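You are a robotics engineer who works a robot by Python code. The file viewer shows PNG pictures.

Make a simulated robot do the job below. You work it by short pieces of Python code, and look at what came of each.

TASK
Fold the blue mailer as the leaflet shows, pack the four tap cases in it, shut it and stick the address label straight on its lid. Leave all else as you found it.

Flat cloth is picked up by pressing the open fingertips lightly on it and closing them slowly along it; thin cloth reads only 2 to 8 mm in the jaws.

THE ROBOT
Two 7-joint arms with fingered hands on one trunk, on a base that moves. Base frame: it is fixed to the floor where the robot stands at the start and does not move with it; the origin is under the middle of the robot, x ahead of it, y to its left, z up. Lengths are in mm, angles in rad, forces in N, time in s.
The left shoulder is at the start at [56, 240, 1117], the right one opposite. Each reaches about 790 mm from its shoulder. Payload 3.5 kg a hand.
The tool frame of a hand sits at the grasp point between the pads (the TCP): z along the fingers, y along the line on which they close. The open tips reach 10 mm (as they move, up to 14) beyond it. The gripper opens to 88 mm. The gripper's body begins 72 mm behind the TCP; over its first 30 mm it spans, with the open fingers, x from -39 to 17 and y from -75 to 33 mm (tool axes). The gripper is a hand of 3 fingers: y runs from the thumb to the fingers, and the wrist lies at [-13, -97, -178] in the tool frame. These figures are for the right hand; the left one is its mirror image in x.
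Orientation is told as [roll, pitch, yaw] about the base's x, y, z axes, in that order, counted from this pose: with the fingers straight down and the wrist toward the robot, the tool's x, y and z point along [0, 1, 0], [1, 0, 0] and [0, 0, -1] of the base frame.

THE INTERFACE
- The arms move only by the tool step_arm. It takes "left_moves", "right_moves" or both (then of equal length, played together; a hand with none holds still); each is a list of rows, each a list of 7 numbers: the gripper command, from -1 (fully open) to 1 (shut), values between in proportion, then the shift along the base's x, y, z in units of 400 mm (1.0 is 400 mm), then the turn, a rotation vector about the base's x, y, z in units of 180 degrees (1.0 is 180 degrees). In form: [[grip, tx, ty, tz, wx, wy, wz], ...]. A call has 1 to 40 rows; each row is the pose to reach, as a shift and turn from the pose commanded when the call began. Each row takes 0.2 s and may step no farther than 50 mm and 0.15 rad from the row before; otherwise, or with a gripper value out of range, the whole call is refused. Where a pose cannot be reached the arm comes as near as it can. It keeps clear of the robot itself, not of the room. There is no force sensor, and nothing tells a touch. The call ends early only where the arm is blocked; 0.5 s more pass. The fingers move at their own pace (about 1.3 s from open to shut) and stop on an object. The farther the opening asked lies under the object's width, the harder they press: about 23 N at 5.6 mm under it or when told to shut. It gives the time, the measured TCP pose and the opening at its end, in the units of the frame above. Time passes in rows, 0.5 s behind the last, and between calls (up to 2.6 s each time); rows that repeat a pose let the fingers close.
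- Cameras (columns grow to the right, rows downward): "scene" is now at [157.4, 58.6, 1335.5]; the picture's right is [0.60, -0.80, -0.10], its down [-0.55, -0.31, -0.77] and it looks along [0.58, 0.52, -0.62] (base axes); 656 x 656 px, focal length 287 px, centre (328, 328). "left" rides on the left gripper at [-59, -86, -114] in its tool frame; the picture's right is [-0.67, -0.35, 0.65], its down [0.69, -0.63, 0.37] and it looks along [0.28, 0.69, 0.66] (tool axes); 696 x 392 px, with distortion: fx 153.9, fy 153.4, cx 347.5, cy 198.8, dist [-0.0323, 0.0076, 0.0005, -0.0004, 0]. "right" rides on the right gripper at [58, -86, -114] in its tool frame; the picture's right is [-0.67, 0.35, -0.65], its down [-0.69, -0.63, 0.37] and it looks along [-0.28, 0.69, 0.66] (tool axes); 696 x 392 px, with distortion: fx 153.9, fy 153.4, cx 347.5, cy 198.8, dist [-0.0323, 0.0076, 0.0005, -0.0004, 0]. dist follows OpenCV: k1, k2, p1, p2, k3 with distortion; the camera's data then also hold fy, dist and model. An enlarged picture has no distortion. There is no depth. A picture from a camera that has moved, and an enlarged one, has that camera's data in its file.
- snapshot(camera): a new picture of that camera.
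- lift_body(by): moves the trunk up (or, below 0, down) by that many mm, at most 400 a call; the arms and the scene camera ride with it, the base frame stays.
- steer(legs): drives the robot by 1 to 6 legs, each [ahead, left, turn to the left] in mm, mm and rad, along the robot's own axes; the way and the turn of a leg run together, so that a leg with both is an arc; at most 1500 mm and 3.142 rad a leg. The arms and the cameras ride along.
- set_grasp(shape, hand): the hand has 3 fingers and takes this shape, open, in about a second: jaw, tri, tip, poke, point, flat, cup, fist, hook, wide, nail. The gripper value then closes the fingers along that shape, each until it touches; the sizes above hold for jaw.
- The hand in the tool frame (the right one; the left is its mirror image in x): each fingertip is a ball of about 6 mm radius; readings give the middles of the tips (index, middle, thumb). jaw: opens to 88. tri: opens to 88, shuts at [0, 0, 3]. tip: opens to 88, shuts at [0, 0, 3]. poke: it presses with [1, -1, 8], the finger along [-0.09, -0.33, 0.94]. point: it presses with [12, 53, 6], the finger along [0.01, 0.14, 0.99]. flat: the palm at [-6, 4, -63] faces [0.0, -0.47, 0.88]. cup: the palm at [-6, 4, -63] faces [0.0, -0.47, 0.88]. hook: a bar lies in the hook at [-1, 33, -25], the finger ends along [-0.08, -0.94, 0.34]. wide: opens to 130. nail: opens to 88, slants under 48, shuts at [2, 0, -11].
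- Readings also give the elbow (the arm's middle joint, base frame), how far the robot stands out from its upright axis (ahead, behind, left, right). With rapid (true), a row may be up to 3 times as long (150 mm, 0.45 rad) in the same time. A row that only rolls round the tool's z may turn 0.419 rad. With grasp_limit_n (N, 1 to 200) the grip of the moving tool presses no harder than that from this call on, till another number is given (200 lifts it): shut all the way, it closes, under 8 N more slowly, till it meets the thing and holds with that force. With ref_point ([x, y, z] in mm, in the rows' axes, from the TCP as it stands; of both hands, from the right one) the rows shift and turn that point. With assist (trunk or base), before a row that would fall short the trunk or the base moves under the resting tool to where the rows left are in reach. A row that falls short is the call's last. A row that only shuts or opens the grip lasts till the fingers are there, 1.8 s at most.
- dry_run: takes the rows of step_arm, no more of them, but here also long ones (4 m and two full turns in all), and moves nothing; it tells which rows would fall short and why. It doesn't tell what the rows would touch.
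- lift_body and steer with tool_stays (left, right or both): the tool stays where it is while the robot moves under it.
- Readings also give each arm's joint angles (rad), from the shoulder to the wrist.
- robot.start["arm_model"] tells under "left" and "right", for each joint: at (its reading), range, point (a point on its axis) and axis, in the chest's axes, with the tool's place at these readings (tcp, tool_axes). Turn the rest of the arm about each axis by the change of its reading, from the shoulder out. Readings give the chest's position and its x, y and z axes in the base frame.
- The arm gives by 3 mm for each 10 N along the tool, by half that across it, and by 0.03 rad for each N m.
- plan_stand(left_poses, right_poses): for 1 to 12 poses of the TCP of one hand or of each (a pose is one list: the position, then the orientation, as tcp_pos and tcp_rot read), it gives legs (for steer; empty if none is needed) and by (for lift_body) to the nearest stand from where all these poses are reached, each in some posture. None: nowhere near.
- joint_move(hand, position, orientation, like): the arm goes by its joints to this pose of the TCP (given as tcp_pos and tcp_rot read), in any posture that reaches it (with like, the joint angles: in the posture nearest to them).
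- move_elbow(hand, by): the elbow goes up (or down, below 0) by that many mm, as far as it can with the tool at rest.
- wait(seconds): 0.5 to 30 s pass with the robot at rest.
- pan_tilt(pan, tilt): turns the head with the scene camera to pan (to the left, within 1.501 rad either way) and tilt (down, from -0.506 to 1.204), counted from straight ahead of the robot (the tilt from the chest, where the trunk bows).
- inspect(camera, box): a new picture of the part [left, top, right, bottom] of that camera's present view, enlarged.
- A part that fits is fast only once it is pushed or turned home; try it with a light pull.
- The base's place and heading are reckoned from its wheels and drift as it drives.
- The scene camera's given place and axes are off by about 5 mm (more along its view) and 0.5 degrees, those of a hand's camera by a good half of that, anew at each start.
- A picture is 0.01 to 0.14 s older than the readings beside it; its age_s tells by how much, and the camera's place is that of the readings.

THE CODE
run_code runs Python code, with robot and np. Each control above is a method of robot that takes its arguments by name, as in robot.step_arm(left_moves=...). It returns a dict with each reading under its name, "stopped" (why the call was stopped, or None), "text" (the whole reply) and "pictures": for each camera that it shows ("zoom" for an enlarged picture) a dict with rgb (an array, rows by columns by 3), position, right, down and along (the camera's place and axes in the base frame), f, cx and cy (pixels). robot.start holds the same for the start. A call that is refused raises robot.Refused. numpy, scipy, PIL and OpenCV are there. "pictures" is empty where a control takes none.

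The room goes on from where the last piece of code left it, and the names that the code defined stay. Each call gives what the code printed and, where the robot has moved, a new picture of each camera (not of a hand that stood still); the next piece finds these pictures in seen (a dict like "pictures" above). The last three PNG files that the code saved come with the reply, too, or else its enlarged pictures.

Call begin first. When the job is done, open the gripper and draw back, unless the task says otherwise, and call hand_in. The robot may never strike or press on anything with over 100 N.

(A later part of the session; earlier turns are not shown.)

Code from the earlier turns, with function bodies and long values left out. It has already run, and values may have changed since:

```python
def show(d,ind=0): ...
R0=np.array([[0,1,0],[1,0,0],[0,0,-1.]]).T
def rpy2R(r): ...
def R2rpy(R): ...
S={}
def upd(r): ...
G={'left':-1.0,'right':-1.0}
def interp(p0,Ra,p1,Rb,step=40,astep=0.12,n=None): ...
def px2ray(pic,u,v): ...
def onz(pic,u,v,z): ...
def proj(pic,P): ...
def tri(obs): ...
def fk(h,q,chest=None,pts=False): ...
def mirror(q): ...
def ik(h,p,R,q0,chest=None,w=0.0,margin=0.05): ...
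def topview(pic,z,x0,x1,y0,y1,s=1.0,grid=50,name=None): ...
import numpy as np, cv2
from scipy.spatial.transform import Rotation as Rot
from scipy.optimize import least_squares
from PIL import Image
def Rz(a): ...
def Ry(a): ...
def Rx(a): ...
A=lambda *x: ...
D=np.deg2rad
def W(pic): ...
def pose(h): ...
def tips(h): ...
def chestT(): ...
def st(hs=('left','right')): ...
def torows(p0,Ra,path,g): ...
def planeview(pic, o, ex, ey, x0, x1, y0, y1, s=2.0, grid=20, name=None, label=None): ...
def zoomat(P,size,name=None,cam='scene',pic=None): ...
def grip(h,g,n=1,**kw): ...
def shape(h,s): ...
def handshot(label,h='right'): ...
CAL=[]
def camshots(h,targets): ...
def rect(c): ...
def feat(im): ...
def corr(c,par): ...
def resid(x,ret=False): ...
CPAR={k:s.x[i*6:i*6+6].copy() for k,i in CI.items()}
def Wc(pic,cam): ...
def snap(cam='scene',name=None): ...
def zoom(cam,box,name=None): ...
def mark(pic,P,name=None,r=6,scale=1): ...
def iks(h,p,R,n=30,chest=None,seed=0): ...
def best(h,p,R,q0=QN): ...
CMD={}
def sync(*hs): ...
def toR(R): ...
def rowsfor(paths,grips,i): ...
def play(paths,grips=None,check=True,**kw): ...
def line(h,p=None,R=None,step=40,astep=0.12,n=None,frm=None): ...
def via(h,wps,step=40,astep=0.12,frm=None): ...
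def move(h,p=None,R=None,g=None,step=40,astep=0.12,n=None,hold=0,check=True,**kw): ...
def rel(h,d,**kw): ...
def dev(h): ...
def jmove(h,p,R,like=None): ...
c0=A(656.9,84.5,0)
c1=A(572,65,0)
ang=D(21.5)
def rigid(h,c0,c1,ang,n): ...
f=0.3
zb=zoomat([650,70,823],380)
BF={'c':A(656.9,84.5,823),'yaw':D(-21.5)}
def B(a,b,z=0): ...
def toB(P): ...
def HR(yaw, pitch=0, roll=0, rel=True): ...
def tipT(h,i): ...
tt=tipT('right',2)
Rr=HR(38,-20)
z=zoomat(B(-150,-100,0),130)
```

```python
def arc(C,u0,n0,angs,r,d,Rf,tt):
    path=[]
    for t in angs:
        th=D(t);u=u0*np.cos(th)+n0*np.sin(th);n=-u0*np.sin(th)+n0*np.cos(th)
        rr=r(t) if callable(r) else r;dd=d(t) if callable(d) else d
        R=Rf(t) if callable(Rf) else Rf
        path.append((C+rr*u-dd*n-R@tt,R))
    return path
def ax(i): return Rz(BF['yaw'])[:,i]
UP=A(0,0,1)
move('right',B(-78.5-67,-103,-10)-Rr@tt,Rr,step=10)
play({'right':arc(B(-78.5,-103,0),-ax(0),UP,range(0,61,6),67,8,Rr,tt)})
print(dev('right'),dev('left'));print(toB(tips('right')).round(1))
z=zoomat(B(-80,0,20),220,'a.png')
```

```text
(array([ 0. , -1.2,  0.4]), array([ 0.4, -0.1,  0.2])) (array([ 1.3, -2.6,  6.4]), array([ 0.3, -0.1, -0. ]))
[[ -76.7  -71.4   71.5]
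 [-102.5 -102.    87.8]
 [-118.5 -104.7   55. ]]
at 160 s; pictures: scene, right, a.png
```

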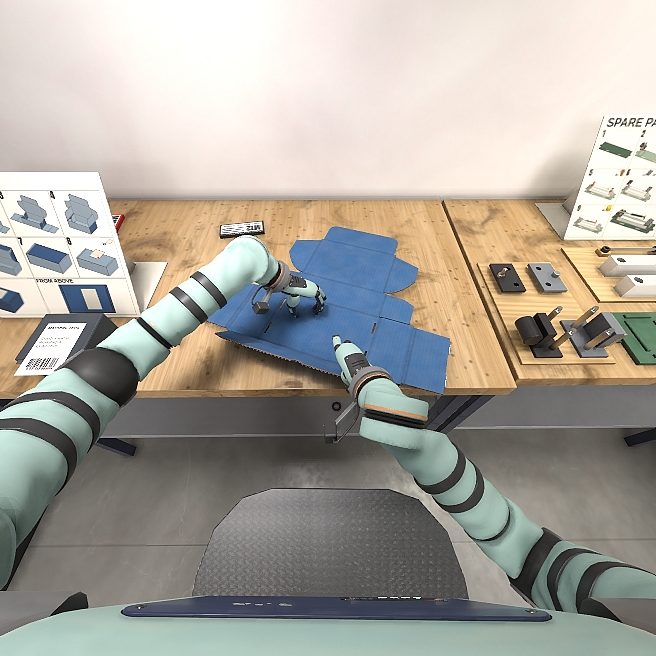

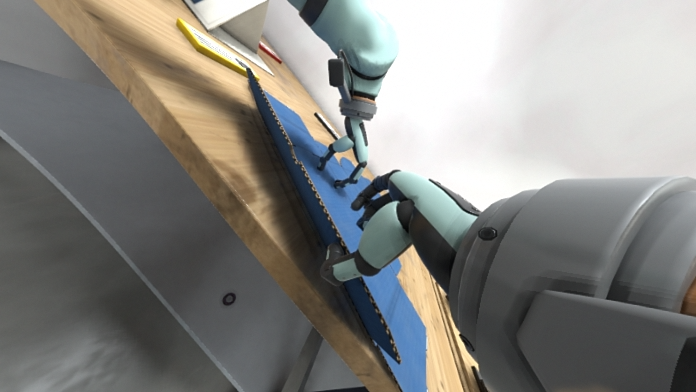

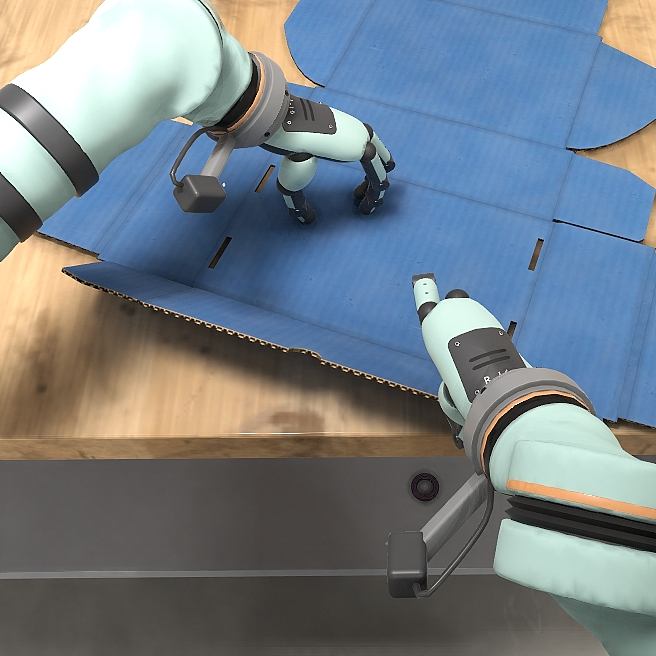

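```python
cz=[corr(c,CPAR['scene']) for c in CAL[:4]]
def bview(pic,a0,a1,b0,b1,s,name=None,grid=10,z=0):
    return planeview(pic,B(0,0,z),-ax(1),ax(0),-b1,-b0,a0,a1,s,grid,name)
bview(cz[1],-170,170,-300,0,3.4,'a.png',20)
bview(cz[3],60,400,-300,0,3.4,'b.png',20)
bview(cz[0],-170,170,0,300,3.4,'c.png',20);
```

```text
at 160 s; pictures: a.png, b.png, c.png
```

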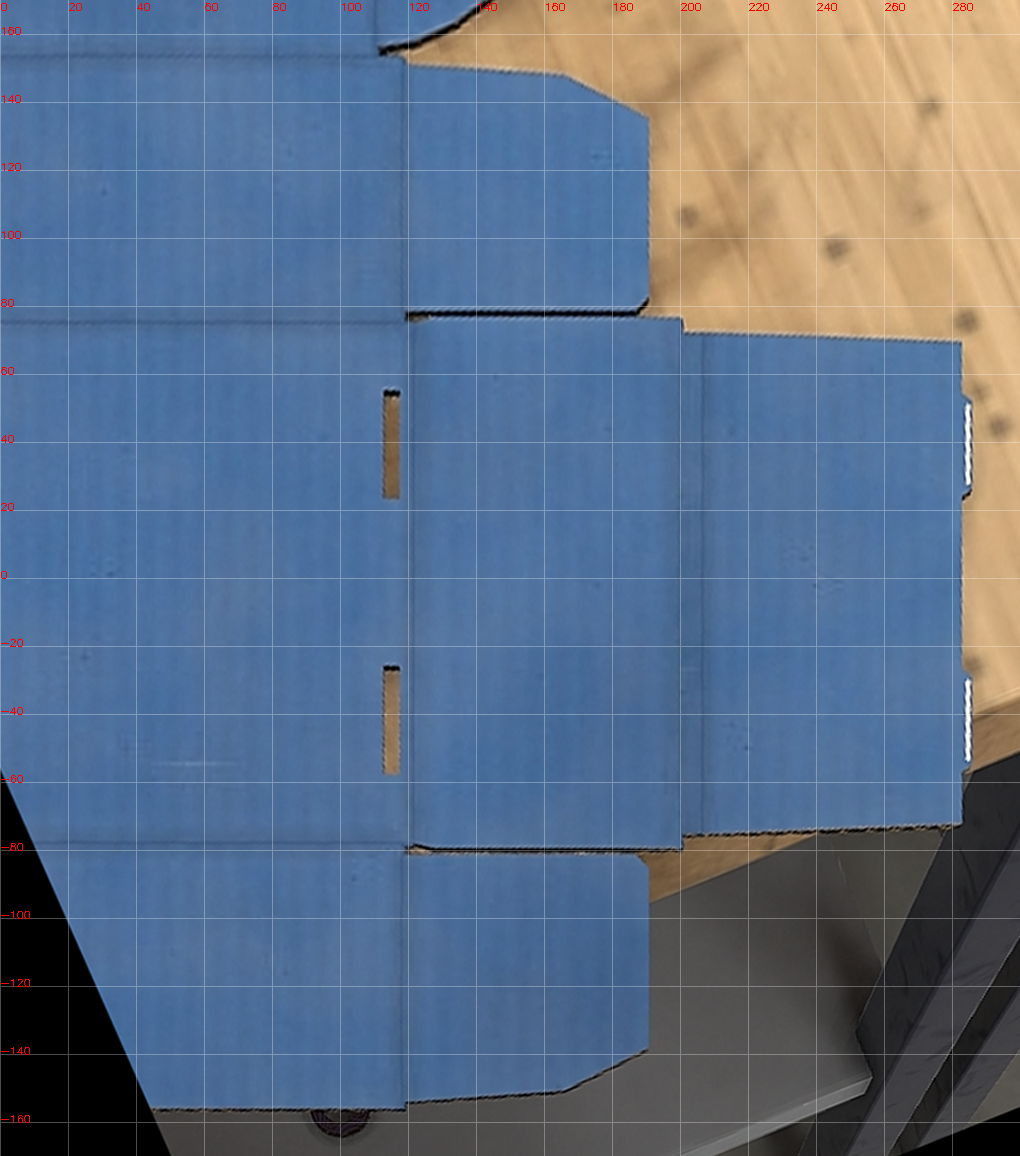

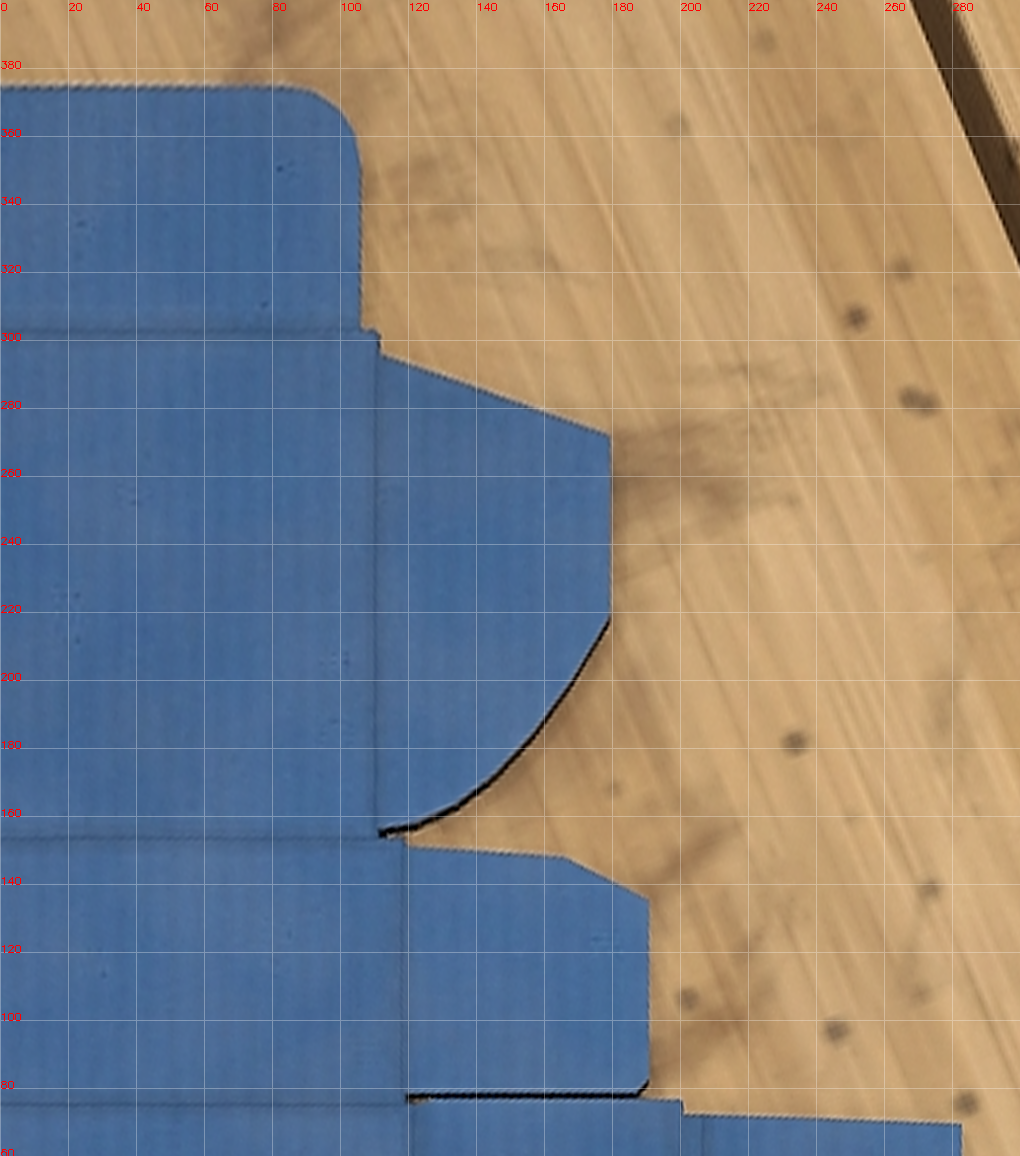

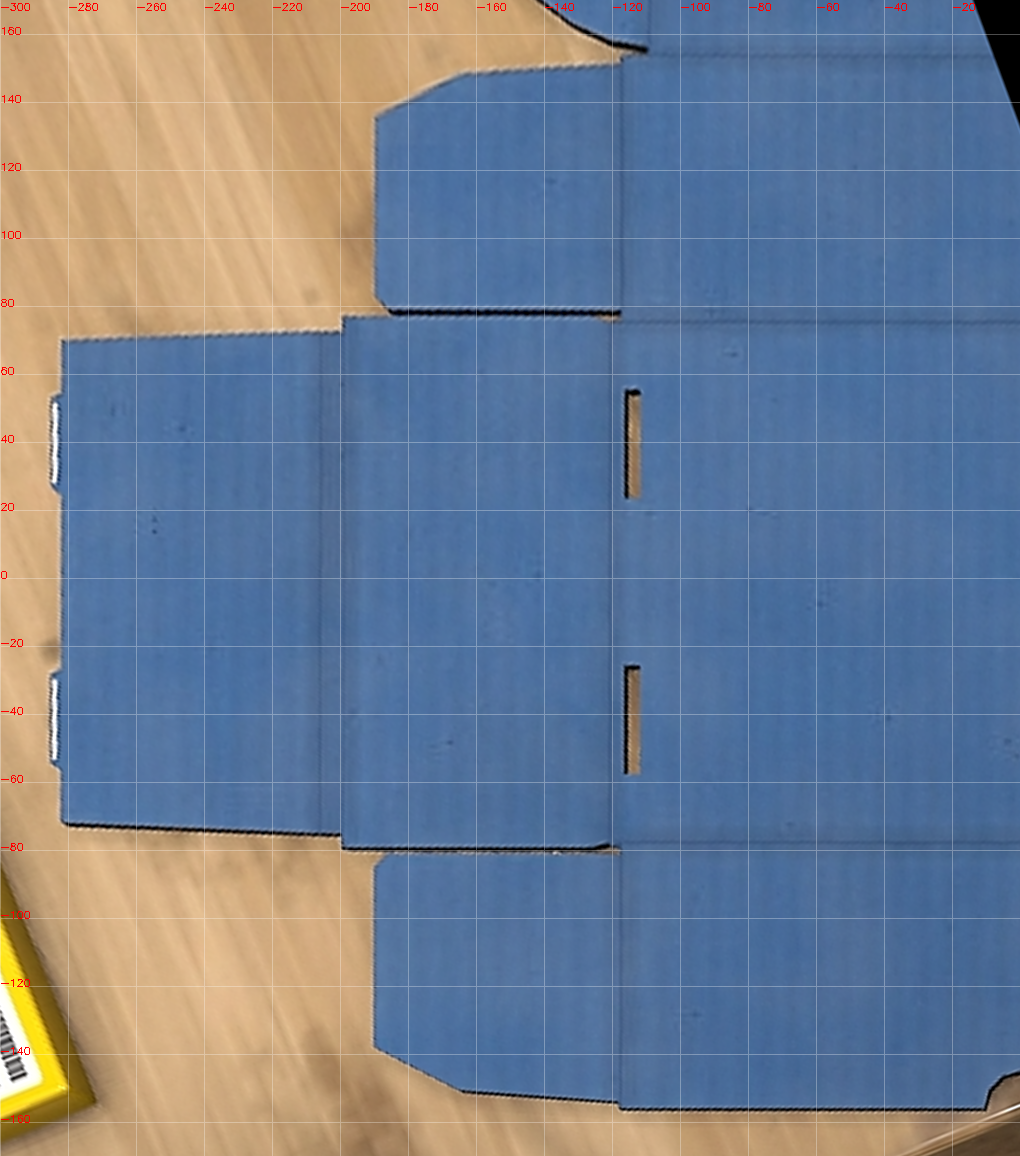

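```python
HT=1.4
PAN={} # name:(parent,hinge point(a,b),outward dir(a,b),polygon)
PAN['floor']=(None,None,None,[(-76.5,-121),(-76.5,121),(76.5,121),(76.5,-121)])
for nm,sa in(('F',-1),('K',1)):
    PAN[nm]=('floor',(sa*76.5,0),(sa,0),[(sa*76.5,-117.5),(sa*154.3,-117.5),(sa*154.3,117.5),(sa*76.5,117.5)])
    for sn,sb in(('L',1),('R',-1)):
        PAN['e'+nm+sn]=(nm,(0,sb*117.5),(0,sb),[(sa*a,sb*b) for a,b in[(79.3,117.5),(79.3,187),(82.5,190),(137,190),(149.5,165.5),(152.5,117.5)]])
for sn,sb in(('L',1),('R',-1)):
    PAN['s'+sn]=('floor',(0,sb*121),(0,sb),[(-78,sb*121),(-78,sb*200),(78,sb*200),(78,sb*121)])
    PAN['t'+sn]=('s'+sn,(0,sb*200),(0,sb),[(-73.8,sb*200),(-73.7,sb*206),(73.7,sb*206),(73.8,sb*200)])
    PAN['i'+sn]=('t'+sn,(0,sb*206),(0,sb),[(a,sb*b) for a,b in[(-73.7,206),(-70.8,282.3),(-55,282.3),(-53,285.3),(-28,285.3),(-26,282.3),(26,282.3),(28,285.3),(53,285.3),(55,282.3),(70.8,282.3),(73.7,206)]])
PAN['lid']=('K',(154.3,0),(1,0),[(154.3,-110.5),(304,-110.5),(304,110.5),(154.3,110.5)])
for sn,sb in(('L',1),('R',-1)):
    PAN['f'+sn]=('lid',(0,sb*110.5),(0,sb),[(a,sb*b) for a,b in[(156.5,110.5),(158.5,122),(164,134),(174,147),(192,162),(219,179),(273,179),(297,110.5)]])
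PAN['tuck']=('lid',(304,0),(1,0),[(304,-105.7),(354,-105.7),(368,-100),(376,-84),(376,84),(368,100),(354,105.7),(304,105.7)])
M={k:0.0 for k in PAN if k!='floor'};M.update(x=655.6,y=84.6,yaw=-21.5,z=823.0,pitch=0.0,roll=0.0)
def pT(name,m=None):
    m=m or M
    par,hp,od,_=PAN[name]
    if par is None: return Rz(D(m['yaw']))@Ry(D(m['pitch']))@Rx(D(m['roll'])),A(m['x'],m['y'],m['z'])
    R,t=pT(par,m);axis=np.cross(A(od[0],od[1],0),A(0,0,1));Rh=Rot.from_rotvec(axis*D(m[name])).as_matrix();h=A(hp[0],hp[1],-HT)
    return R@Rh,t+R@(h-Rh@h)
def pP(name,a,b,z=0,m=None):
    R,t=pT(name,m);return R@A(a,b,z)+t
def setBF():
    BF['c']=A(M['x'],M['y'],823);BF['yaw']=D(M['yaw'])
def overlay(pic,name=None,m=None,only=None,col=(255,255,0),tp=True,z=0):
    im=np.ascontiguousarray(pic['rgb'].copy());ov=im.copy()
    for k,(par,hp,od,poly) in PAN.items():
        if only and k not in only: continue
        R,t=pT(k,m);P=np.array([(a,b,z) for a,b in poly+poly[:1]])
        P=np.concatenate([np.linspace(P[i],P[i+1],6) for i in range(len(P)-1)])@R.T+t
        if (((P-pic['position'])@pic['along'])<10).any(): continue
        uv=proj(pic,P);cv2.polylines(ov,[np.clip((uv-0.5)*16,-1e6,1e6).astype(np.int32)],False,col,1,cv2.LINE_AA,4)
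    im=cv2.addWeighted(ov,0.55,im,0.45,0)
    if tp:
        q=dict(pic);q['rgb']=im;im=mark(q,[P for P in np.vstack([tips('left'),tips('right')]) if (P-pic['position'])@pic['along']>20])
    if name: Image.fromarray(im).save(name)
    return im
def fit(obs,free,apply=True,quiet=False):
    # obs: (pic,panel,a,b,u,v)
    def f(x):
        m=dict(M);m.update(zip(free,x));r=[]
        for pic,k,a,b,u,v in obs:
            P=pP(k,a,b,0,m);d=np.linalg.norm(P-pic['position'])
            r+=list((proj(pic,P)[0]-(u,v))*d/pic['f'])
        return np.array(r+list(0.01*(x-x0)))
    x0=np.array([M[k] for k in free],float);s=least_squares(f,x0,loss='soft_l1')
    if not quiet: print({k:round(v,1) for k,v in zip(free,s.x)},'res',np.linalg.norm(s.fun[:2*len(obs)].reshape(-1,2),axis=1).round(1))
    if apply: M.update(zip(free,map(float,s.x)))
M['F']=55
zA=zoomat(B(20,0,20),300);overlay(zA,'a.png');Image.fromarray(zA['rgb']).save('b.png')
```

```text
at 160 s; pictures: a.png, b.png
```

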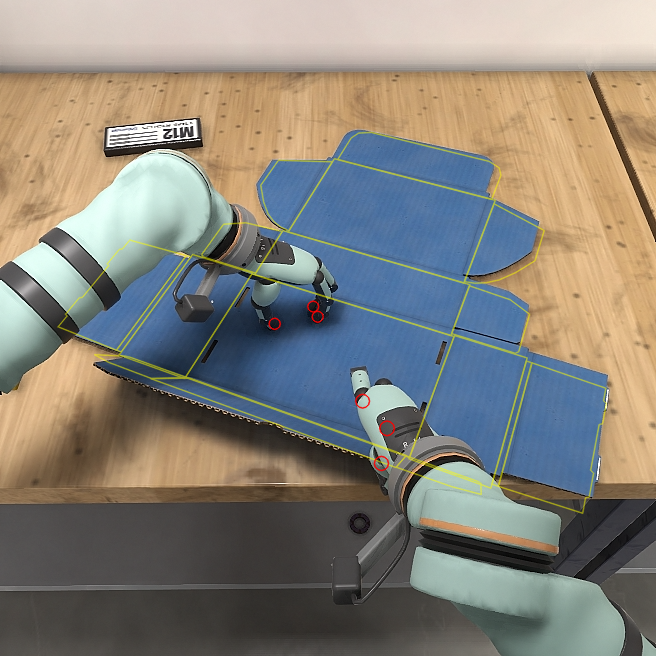

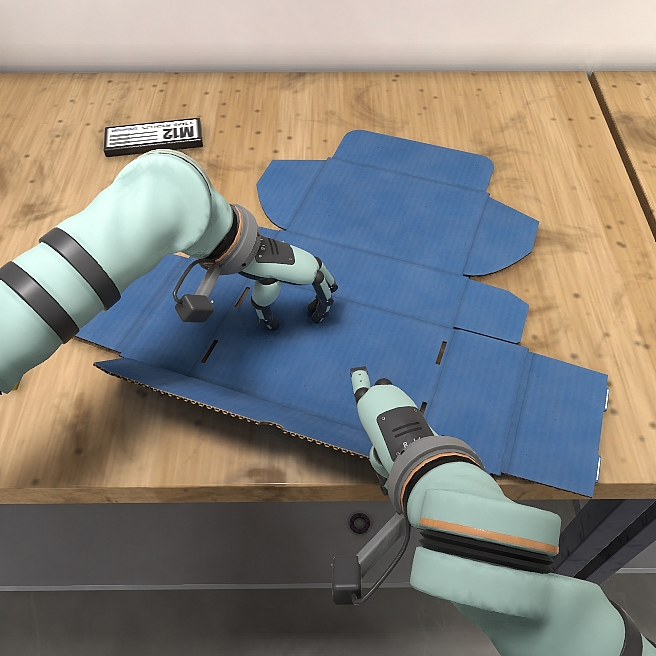

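```python
fit([(zA,'iR',-70.8,-282.3,593,494),(zA,'iR',70.8,-282.3,608,375),(zA,'sR',-78,-200,501,474),(zA,'sR',76.5,-121,453,328),(zA,'floor',40.5,-114.8,441,352),(zA,'floor',-40.5,114.8,210,351),(zA,'floor',40.5,114.8,242,297),(zA,'sL',-78,200,121,358),(zA,'eFL',-137,190,93,364),(zA,'F',-154.3,0,270,423),(zA,'fR',273,-179,539,221),(zA,'fL',273,179,272,160),(zA,'eKR',137,-190,528,306)],['x','y','z','yaw','pitch','roll','F','K'])
print(pP('floor',-76.5,0),pP('floor',76.5,0))
```

```text
{'x': np.float64(659.6), 'y': np.float64(82.1), 'z': np.float64(826.2), 'yaw': np.float64(-19.4), 'pitch': np.float64(2.6), 'roll': np.float64(-0.8), 'F': np.float64(45.5), 'K': np.float64(2.9)} res [1.1 1.2 1.1 2.2 0.3 0.7 0.8 2.6 1.2 1.9 0.5 1.2 2.3]
[587.48372099 107.54452175 829.67434663] [731.63573194  56.7365239  822.76456412]
at 160 s; pictures: none, as the robot has not moved
```

```python
play({'right':arc(B(-78.5,-103,0),-ax(0),UP,range(54,-1,-6),67,8,Rr,tt)})
move('right',B(-78.5-98,-110,-8)-Rr@tt,Rr,step=15)
print(dev('right'),dev('left'))
M.update(z=823,pitch=0,roll=0,K=0,F=20)
zA=zoomat(B(20,0,20),300);overlay(zA,'a.png');Image.fromarray(zA['rgb']).save('b.png')
```

```text
(array([ 0.6, -1.5,  0.9]), array([ 0.4, -0.2,  0.1])) (array([-0.5, -0.7,  3.4]), array([-0.3, -0.1, -0. ]))
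at 164 s; pictures: scene, right, a.png, b.png
```

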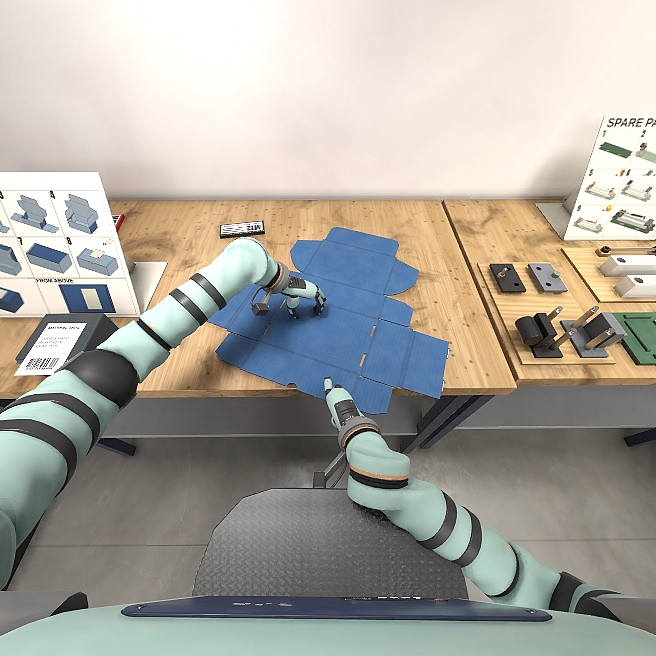

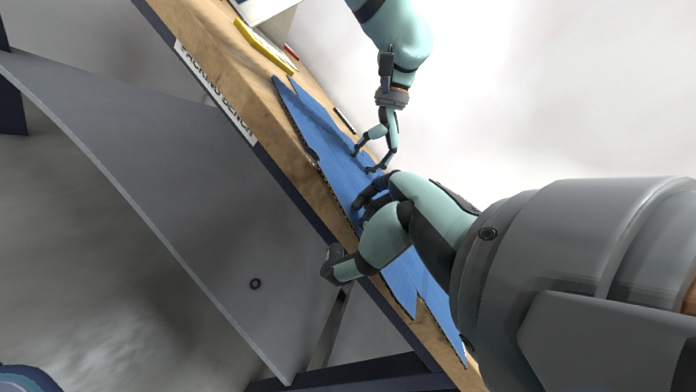

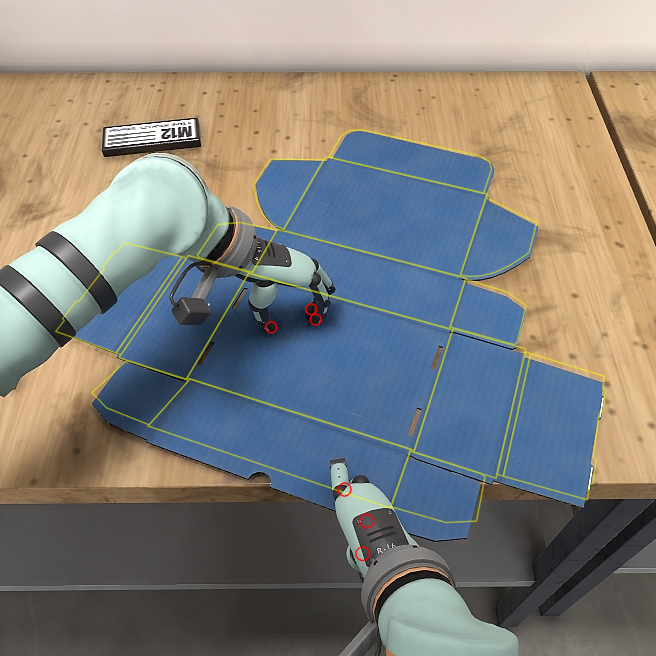

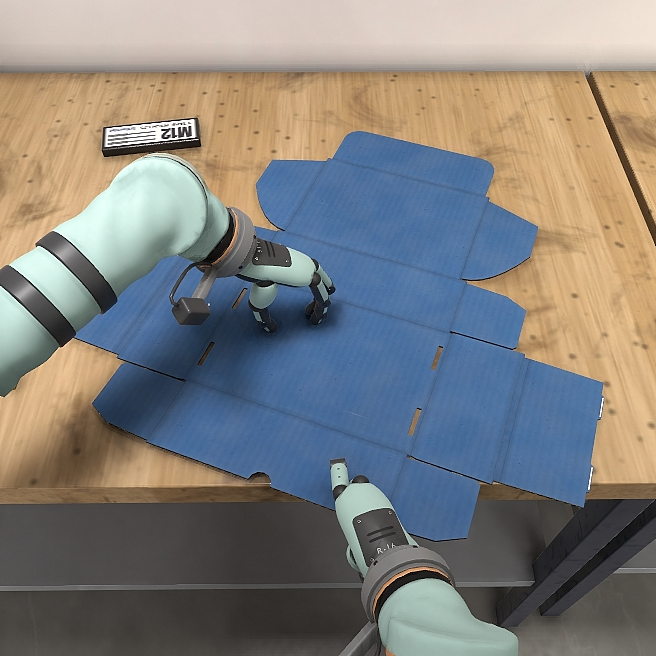

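```python
fit([(zA,'iR',-70.8,-282.3,586,506),(zA,'iR',70.8,-282.3,603,383),(zA,'sR',-78,-200,494,484),(zA,'floor',40.5,-114.8,438,358),(zA,'floor',-40.5,-114.8,415,422),(zA,'floor',-40.5,114.8,206,353),(zA,'floor',40.5,114.8,240,298),(zA,'sL',-78,200,118,357),(zA,'eFL',-137,190,93,406),(zA,'fR',273,-179,537,227),(zA,'fL',273,179,271,160),(zA,'eKR',137,-190,525,311)],['x','y','yaw','F']);setBF()
rel('left',[0,0,15])
move('left',B(-25,10,22),HR(-70),g=-0.6,n=6);move('left',B(-25,10,11),HR(-70),check=False);move('left',B(-25,10,5),HR(-70),check=False);print(dev('left'),toB(tips('left')).round())
Rr=HR(38,-20)
move('right',B(-76.5-67,-103,-9)-Rr@tt,Rr,step=10)
play({'right':arc(B(-76.5,-103,-HT),-ax(0),UP,range(0,91,6),67,7.5,Rr,tt)})
print(dev('right'),dev('left'));print(toB(tips('right')).round(1))
M['F']=85
zA=zoomat(B(-20,0,20),260);overlay(zA,'a.png')
rel('right',[0,0,40],step=8)
rel('right',[0,-120,30])
zB=zoomat(B(-20,0,20),260);overlay(zB,'b.png');
```

```text
{'x': np.float64(656.4), 'y': np.float64(84.1), 'yaw': np.float64(-20.2), 'F': np.float64(1.4)} res [1.9 1.2 1.4 0.8 0.7 1.  0.7 1.7 0.2 1.8 1.  1.7]
(array([-2. , -1.7,  2.4]), array([-0.5, -0.2,  0.1])) [[-17. -33.   5.]
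 [ -4. -27.   5.]
 [-40.  47.   4.]]
(array([-0.6,  0.2,  1. ]), array([ 0.3, -0.1, -0.1])) (array([-1. , -1.5,  3.9]), array([-0.6, -0.3,  0.1]))
[[ -43.9  -71.3   83.4]
 [ -68.8 -100.8  100.1]
 [ -86.3 -102.4   67. ]]
at 176 s; pictures: scene, right, left, a.png, b.png
```

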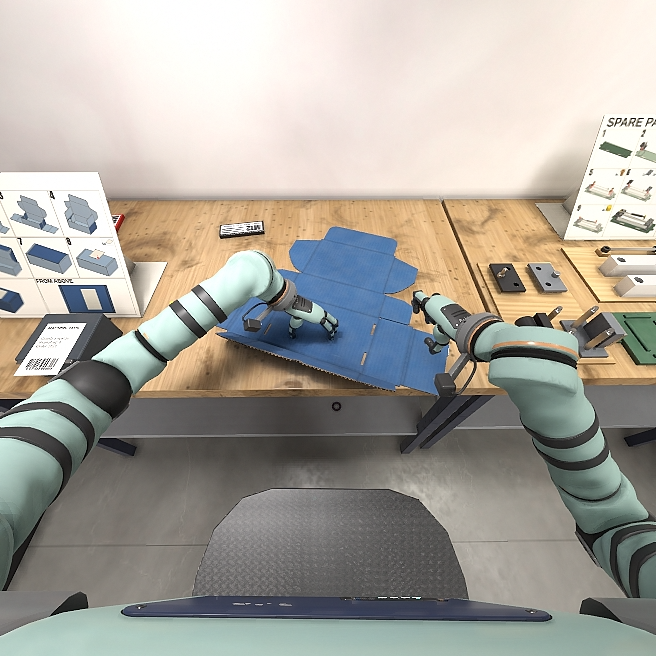

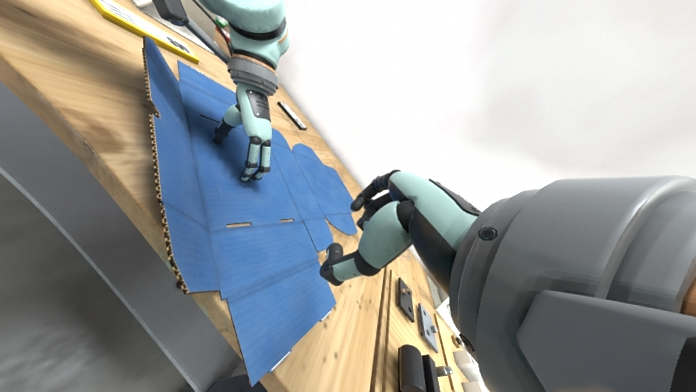

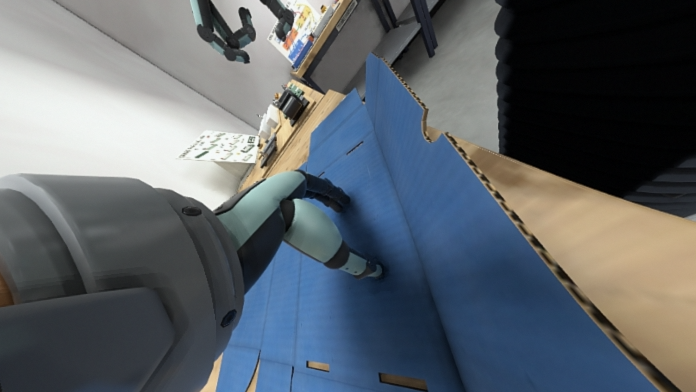

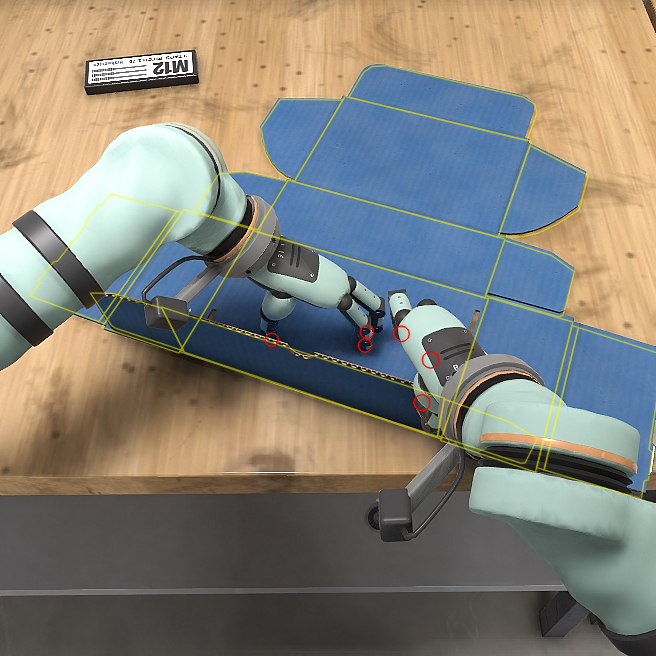

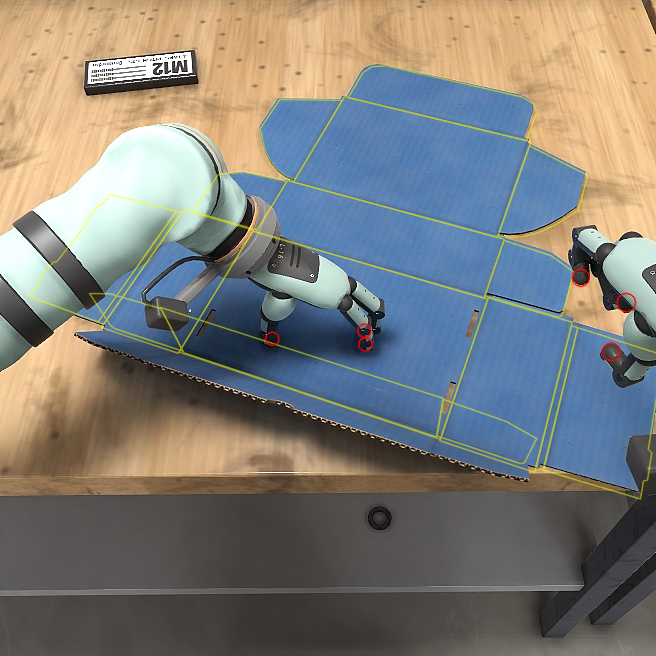

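```python
fit([(zB,'iR',-70.8,-282.3,637,490),(zB,'floor',40.5,-114.8,472,323),(zB,'floor',-40.5,-114.8,449,399),(zB,'floor',-40.5,114.8,207,322),(zB,'eFL',-137,190,74,333),(zB,'eFR',-137,-190,529,479),(zB,'fR',273,-179,584,172),(zB,'fL',273,179,277,99),(zB,'eKR',137,-190,573,269)],['x','y','yaw','F']);setBF()
print(dev('left'))
rel('left',[0,0,15])
move('left',B(8,25,22),HR(-80),g=-0.6,n=4);sync('left');move('left',B(8,25,11),HR(-80),check=False);move('left',B(8,25,3.5),HR(-80),check=False);print(dev('left'),toB(tips('left')).round())
Rr=HR(45,-15)
pa=arc(B(-76.5,-85,-HT),-ax(0),UP,[45],105,14,Rr,tt)[0]
play({'right':via('right',[(pa[0]+A(0,0,50),pa[1]),pa])})
play({'right':via('right',[arc(B(-76.5,-85,-HT),-ax(0),UP,[45],66,14,Rr,tt)[0]],step=10)})
play({'right':arc(B(-76.5,-85,-HT),-ax(0),UP,range(45,136,6),66,7.5,lambda t:HR(45,-15+(t-45)/90*10),tt)})
print(dev('right'),dev('left'));print(toB(tips('right')).round(1))
M['F']=130
zA=zoomat(B(-20,0,20),260);overlay(zA,'a.png');
```

```text
{'x': np.float64(658.5), 'y': np.float64(83.0), 'yaw': np.float64(-19.3), 'F': np.float64(51.8)} res [6.  0.4 1.9 1.5 0.3 0.7 1.4 0.2 1.6]
(array([-0.1, -2.6,  4.6]), array([-0.6, -0.3,  0.1]))
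(array([-1. , -0.3,  6.3]), array([-0.4,  0.1,  0.1])) [[  9. -17.   7.]
 [ 23. -14.   7.]
 [  0.  66.   7.]]
(array([0.5, 0.2, 1.8]), array([ 0.2,  0. , -0.2])) (array([-0.6, -0.2,  6.4]), array([-0.4, -0. ,  0.3]))
[[  3.7 -46.3  55.1]
 [-13.4 -74.7  81. ]
 [-34.8 -85.1  52.1]]
at 186 s; pictures: scene, right, left, a.png
```

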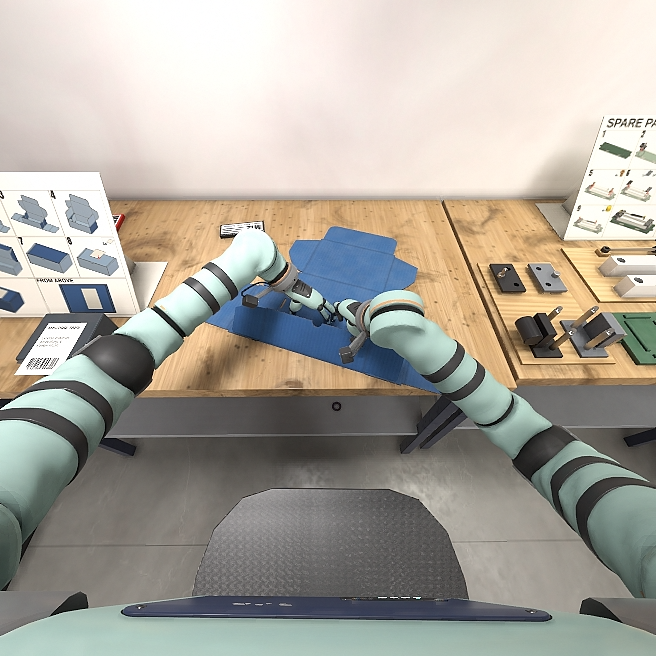

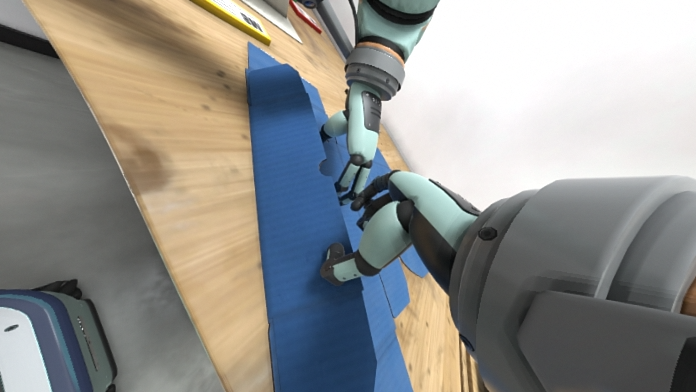

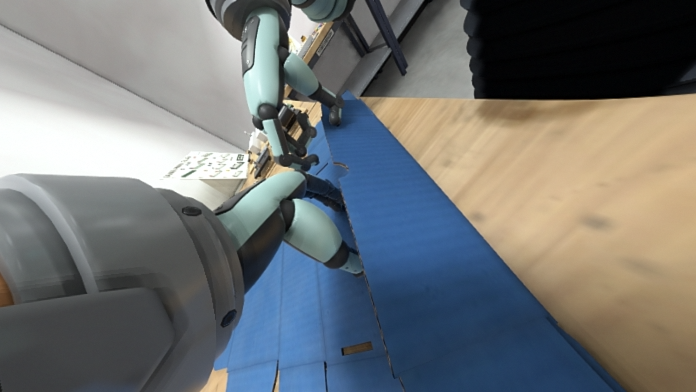

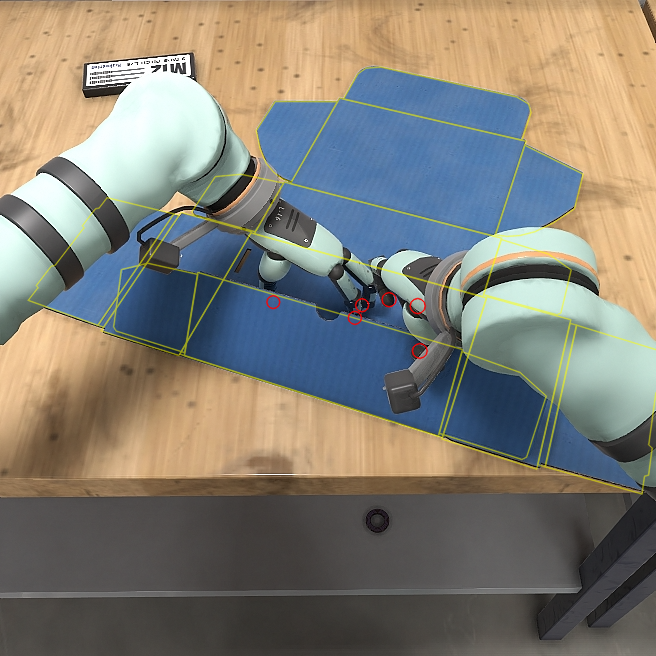

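```python
play({'right':arc(B(-76.5,-85,-HT),-ax(0),UP,range(129,86,-6),lambda t:66+(135-t)/6,7.5,lambda t:HR(45,-15+(t-45)/90*10),tt)})
rel('right',[0,0,40],step=8)
rel('right',[0,-130,30])
M['F']=90
zB=zoomat(B(-20,0,20),260);overlay(zB,'b.png');
```

```text
at 191 s; pictures: scene, right, b.png
```

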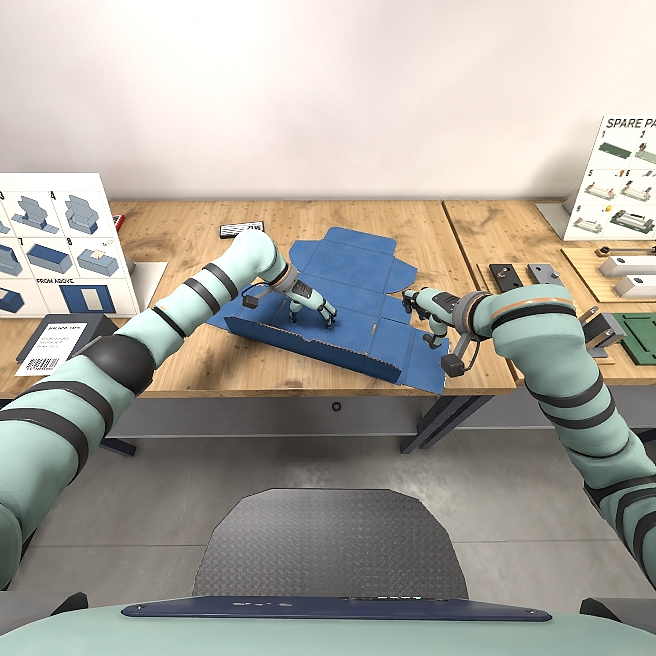

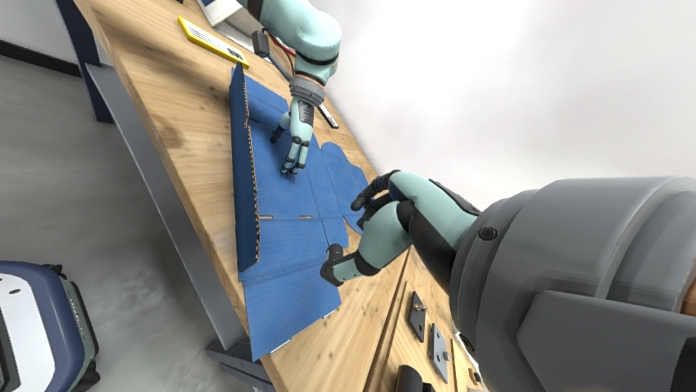

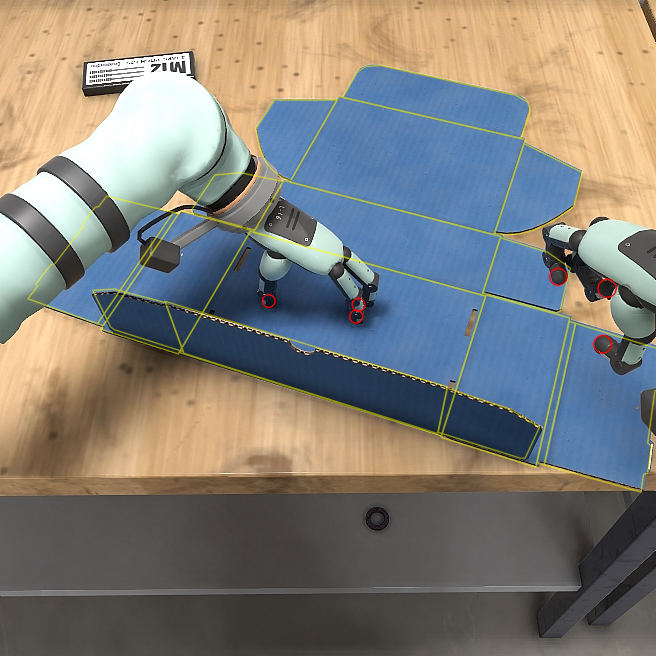

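```python
rel('left',[0,0,20]);move('left',[600,260,1010],HR(-40))
move('right',[560,-120,1060],Rz(D(60))@R0)
upd(robot.lift_body(by=-100));sync();st()
for pit in (35,25,15):
    try:
        move('right',[560,20,1020],Ry(D(pit))@Rz(D(90))@R0);break
    except RuntimeError: pass
ims=[]
for g in (0.0,0.3):
    grip('right',g,2)
    p,R=pose('right');z=zoomat(p+R@A(0,0,-15),100)
    print(S['right_width'],S['right_fingertips'])
    q=dict(z);q['rgb']=mark(z,tips('right'))
    ims.append(planeview(q,p,-R[:,1],-R[:,2],-55,55,-10,45,10,10))
Image.fromarray(np.vstack(ims)).save('a.png')
```

```text
left [598.4 261.6 910.2] [ -0.3   0.1 -59.1] w 72.1 jaw elb [ 374.  572. 1060.] q [ 0.96  1.46 -0.56  2.22  1.98 -1.21  0.28]
   tips [[615.4, 224.3, 906.2], [628.2, 231.8, 906.4], [576.8, 298.2, 906.7]]
right [ 558.4 -119.5  961.4] [-0.   0.1 59.9] w 43.3 nail elb [ 374. -452. 1076.] q [ 1.05  1.49 -0.46  2.34  2.1  -1.33  0.47]
   tips [[571.6, -96.3, 971.1], [563.6, -125.9, 999.9], [543.7, -144.7, 972.1]]
stopped None t 197.1 base [147.  58.] -0.002 chest [ 193.   62. 1068.]
43.3 [[0.2, 26.7, -9.8], [-7.7, -3.0, -38.5], [0.1, -29.2, -10.6]]
30.7 [[1.1, 21.0, -10.3], [-7.4, -3.9, -39.9], [0.9, -22.4, -10.5]]
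at 201 s; pictures: scene, right, left, a.png
```

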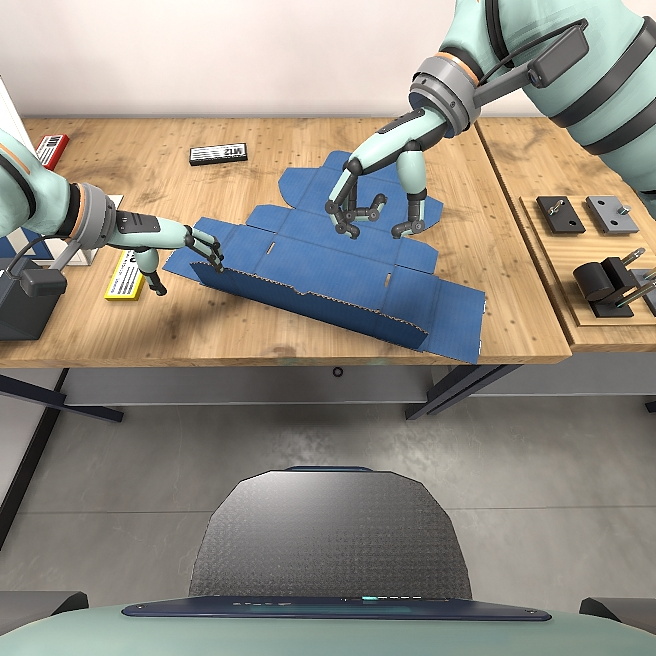

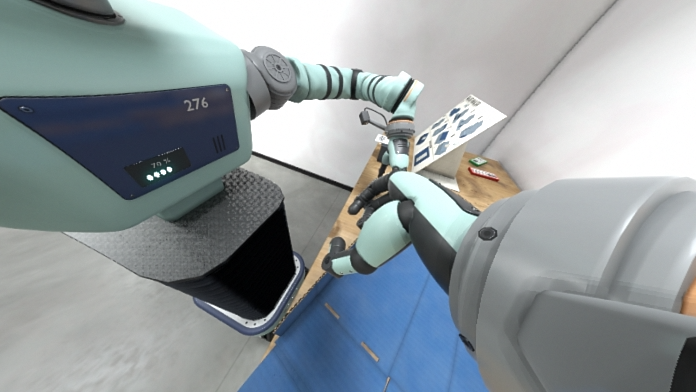

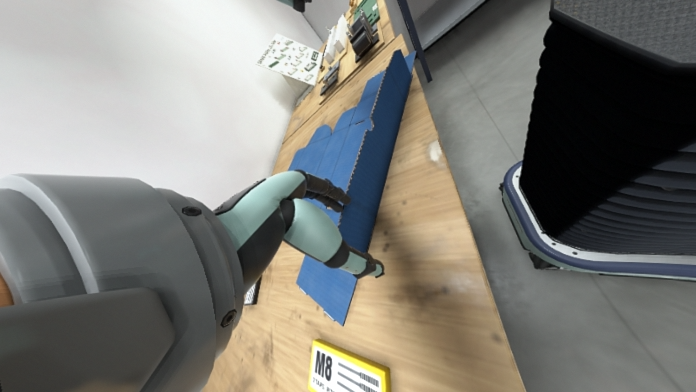

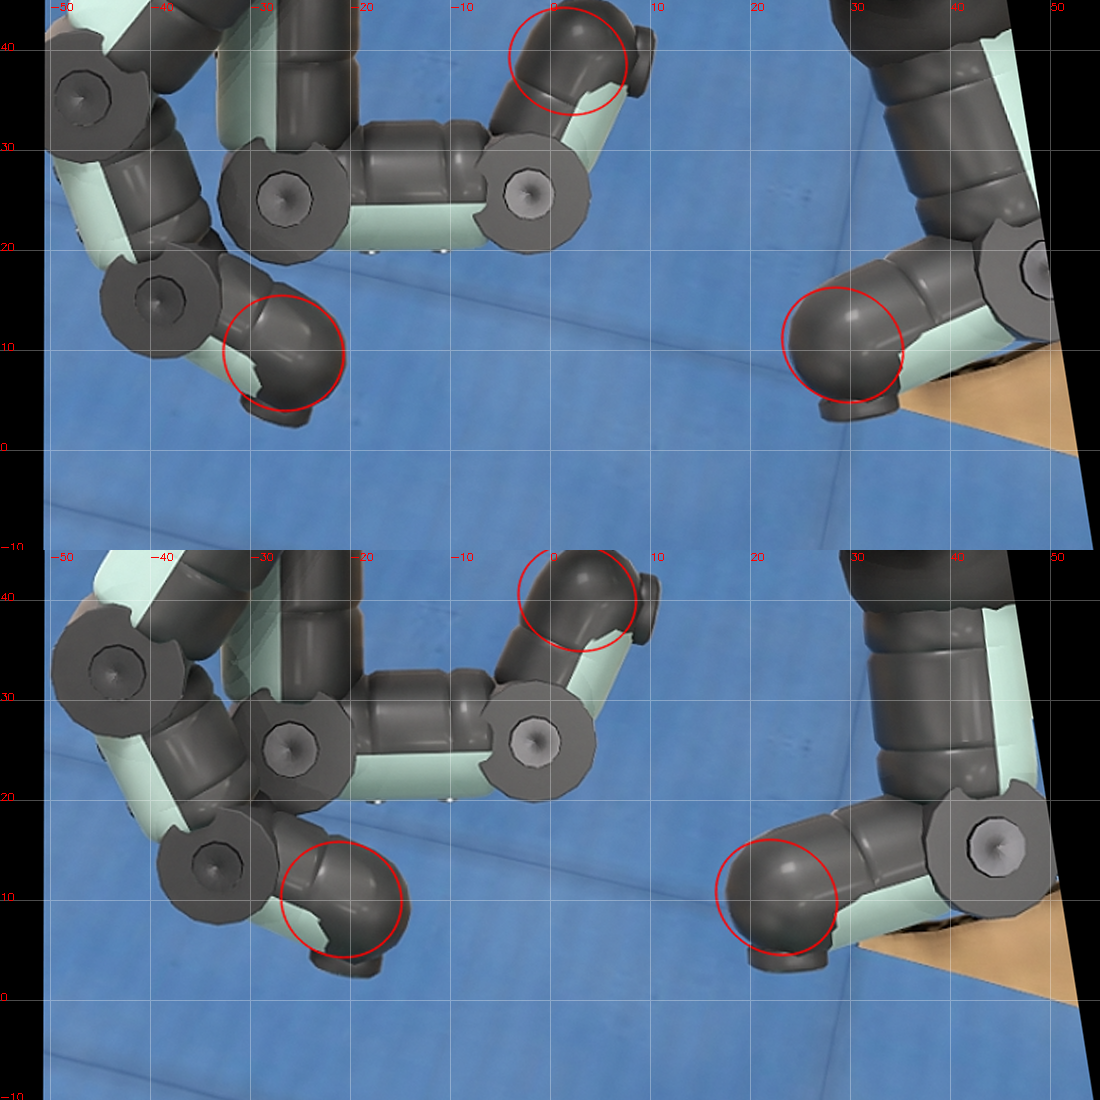

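```python
move('right',[640,-140,980],HR(70))
grip('right',0.0,2)
move('left',B(0,30,110),HR(-65));move('left',B(0,30,22),HR(-65));sync('left')
move('left',B(0,30,11),HR(-65),check=False);move('left',B(0,30,5),HR(-65),check=False);print(dev('left'),toB(tips('left')).round())
tt=tipT('right',2);Rr=HR(75,-4)
move('right',B(246,-192,50)-Rr@tt,Rr);move('right',B(246,-192,16)-Rr@tt,Rr);sync('right')
for zz in (9,7,5,3.5):
    move('right',B(246,-192,zz)-Rr@tt,Rr,check=False);print(zz,dev('right'),toB(tips('right'))[[0,2]].round(1).tolist())
st()
z=zoomat(B(246,-170,0),110);overlay(z,'a.png');
z=zoomat(B(246,-180,0),110,cam='right');overlay(z,'b.png');
```

```text
(array([-0.9,  0.1,  3.7]), array([-0.4, -0. , -0.1])) [[ 12.  -9.   5.]
 [ 26.  -3.   6.]
 [-19.  68.   5.]]
9 (array([-0.6,  0.7, -0.3]), array([0.2, 0.2, 0. ])) [[260.0, -138.2, 13.6], [245.2, -191.5, 8.7]]
7 (array([-1. , -1. ,  0.9]), array([0.2, 0.2, 0. ])) [[260.2, -140.0, 12.8], [245.5, -193.3, 7.9]]
5 (array([-0.7, -1.3,  0.6]), array([0.2, 0.2, 0. ])) [[260.7, -140.2, 10.5], [245.9, -193.5, 5.6]]
3.5 (array([-0.3,  0.8,  0.7]), array([0.2, 0.2, 0. ])) [[260.3, -138.0, 9.1], [245.5, -191.3, 4.2]]
left [667.7 110.4 832.6] [  0.1  -0.5 -84.5] w 72.4 jaw elb [499. 439. 967.] q [ 1.21  0.8  -0.83  1.71  1.91 -1.39 -0.08]
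   tips [[667.0, 69.3, 829.0], [680.8, 70.4, 830.0], [664.0, 152.7, 828.7]]
right [ 843.4 -155.3  819. ] [ 0.2 -4.1 55.7] w 43.3 nail elb [ 506. -308.  979.] q [ 1.26  0.77 -0.65  0.95  1.93 -1.32 -0.4 ]
   tips [[858.4, -133.4, 832.1], [845.7, -164.2, 857.8], [826.8, -178.8, 827.2]]
stopped None t 213.4 base [147.  58.] -0.002 chest [ 195.   60. 1068.]
at 213 s; pictures: scene, right, left, a.png, b.png
```

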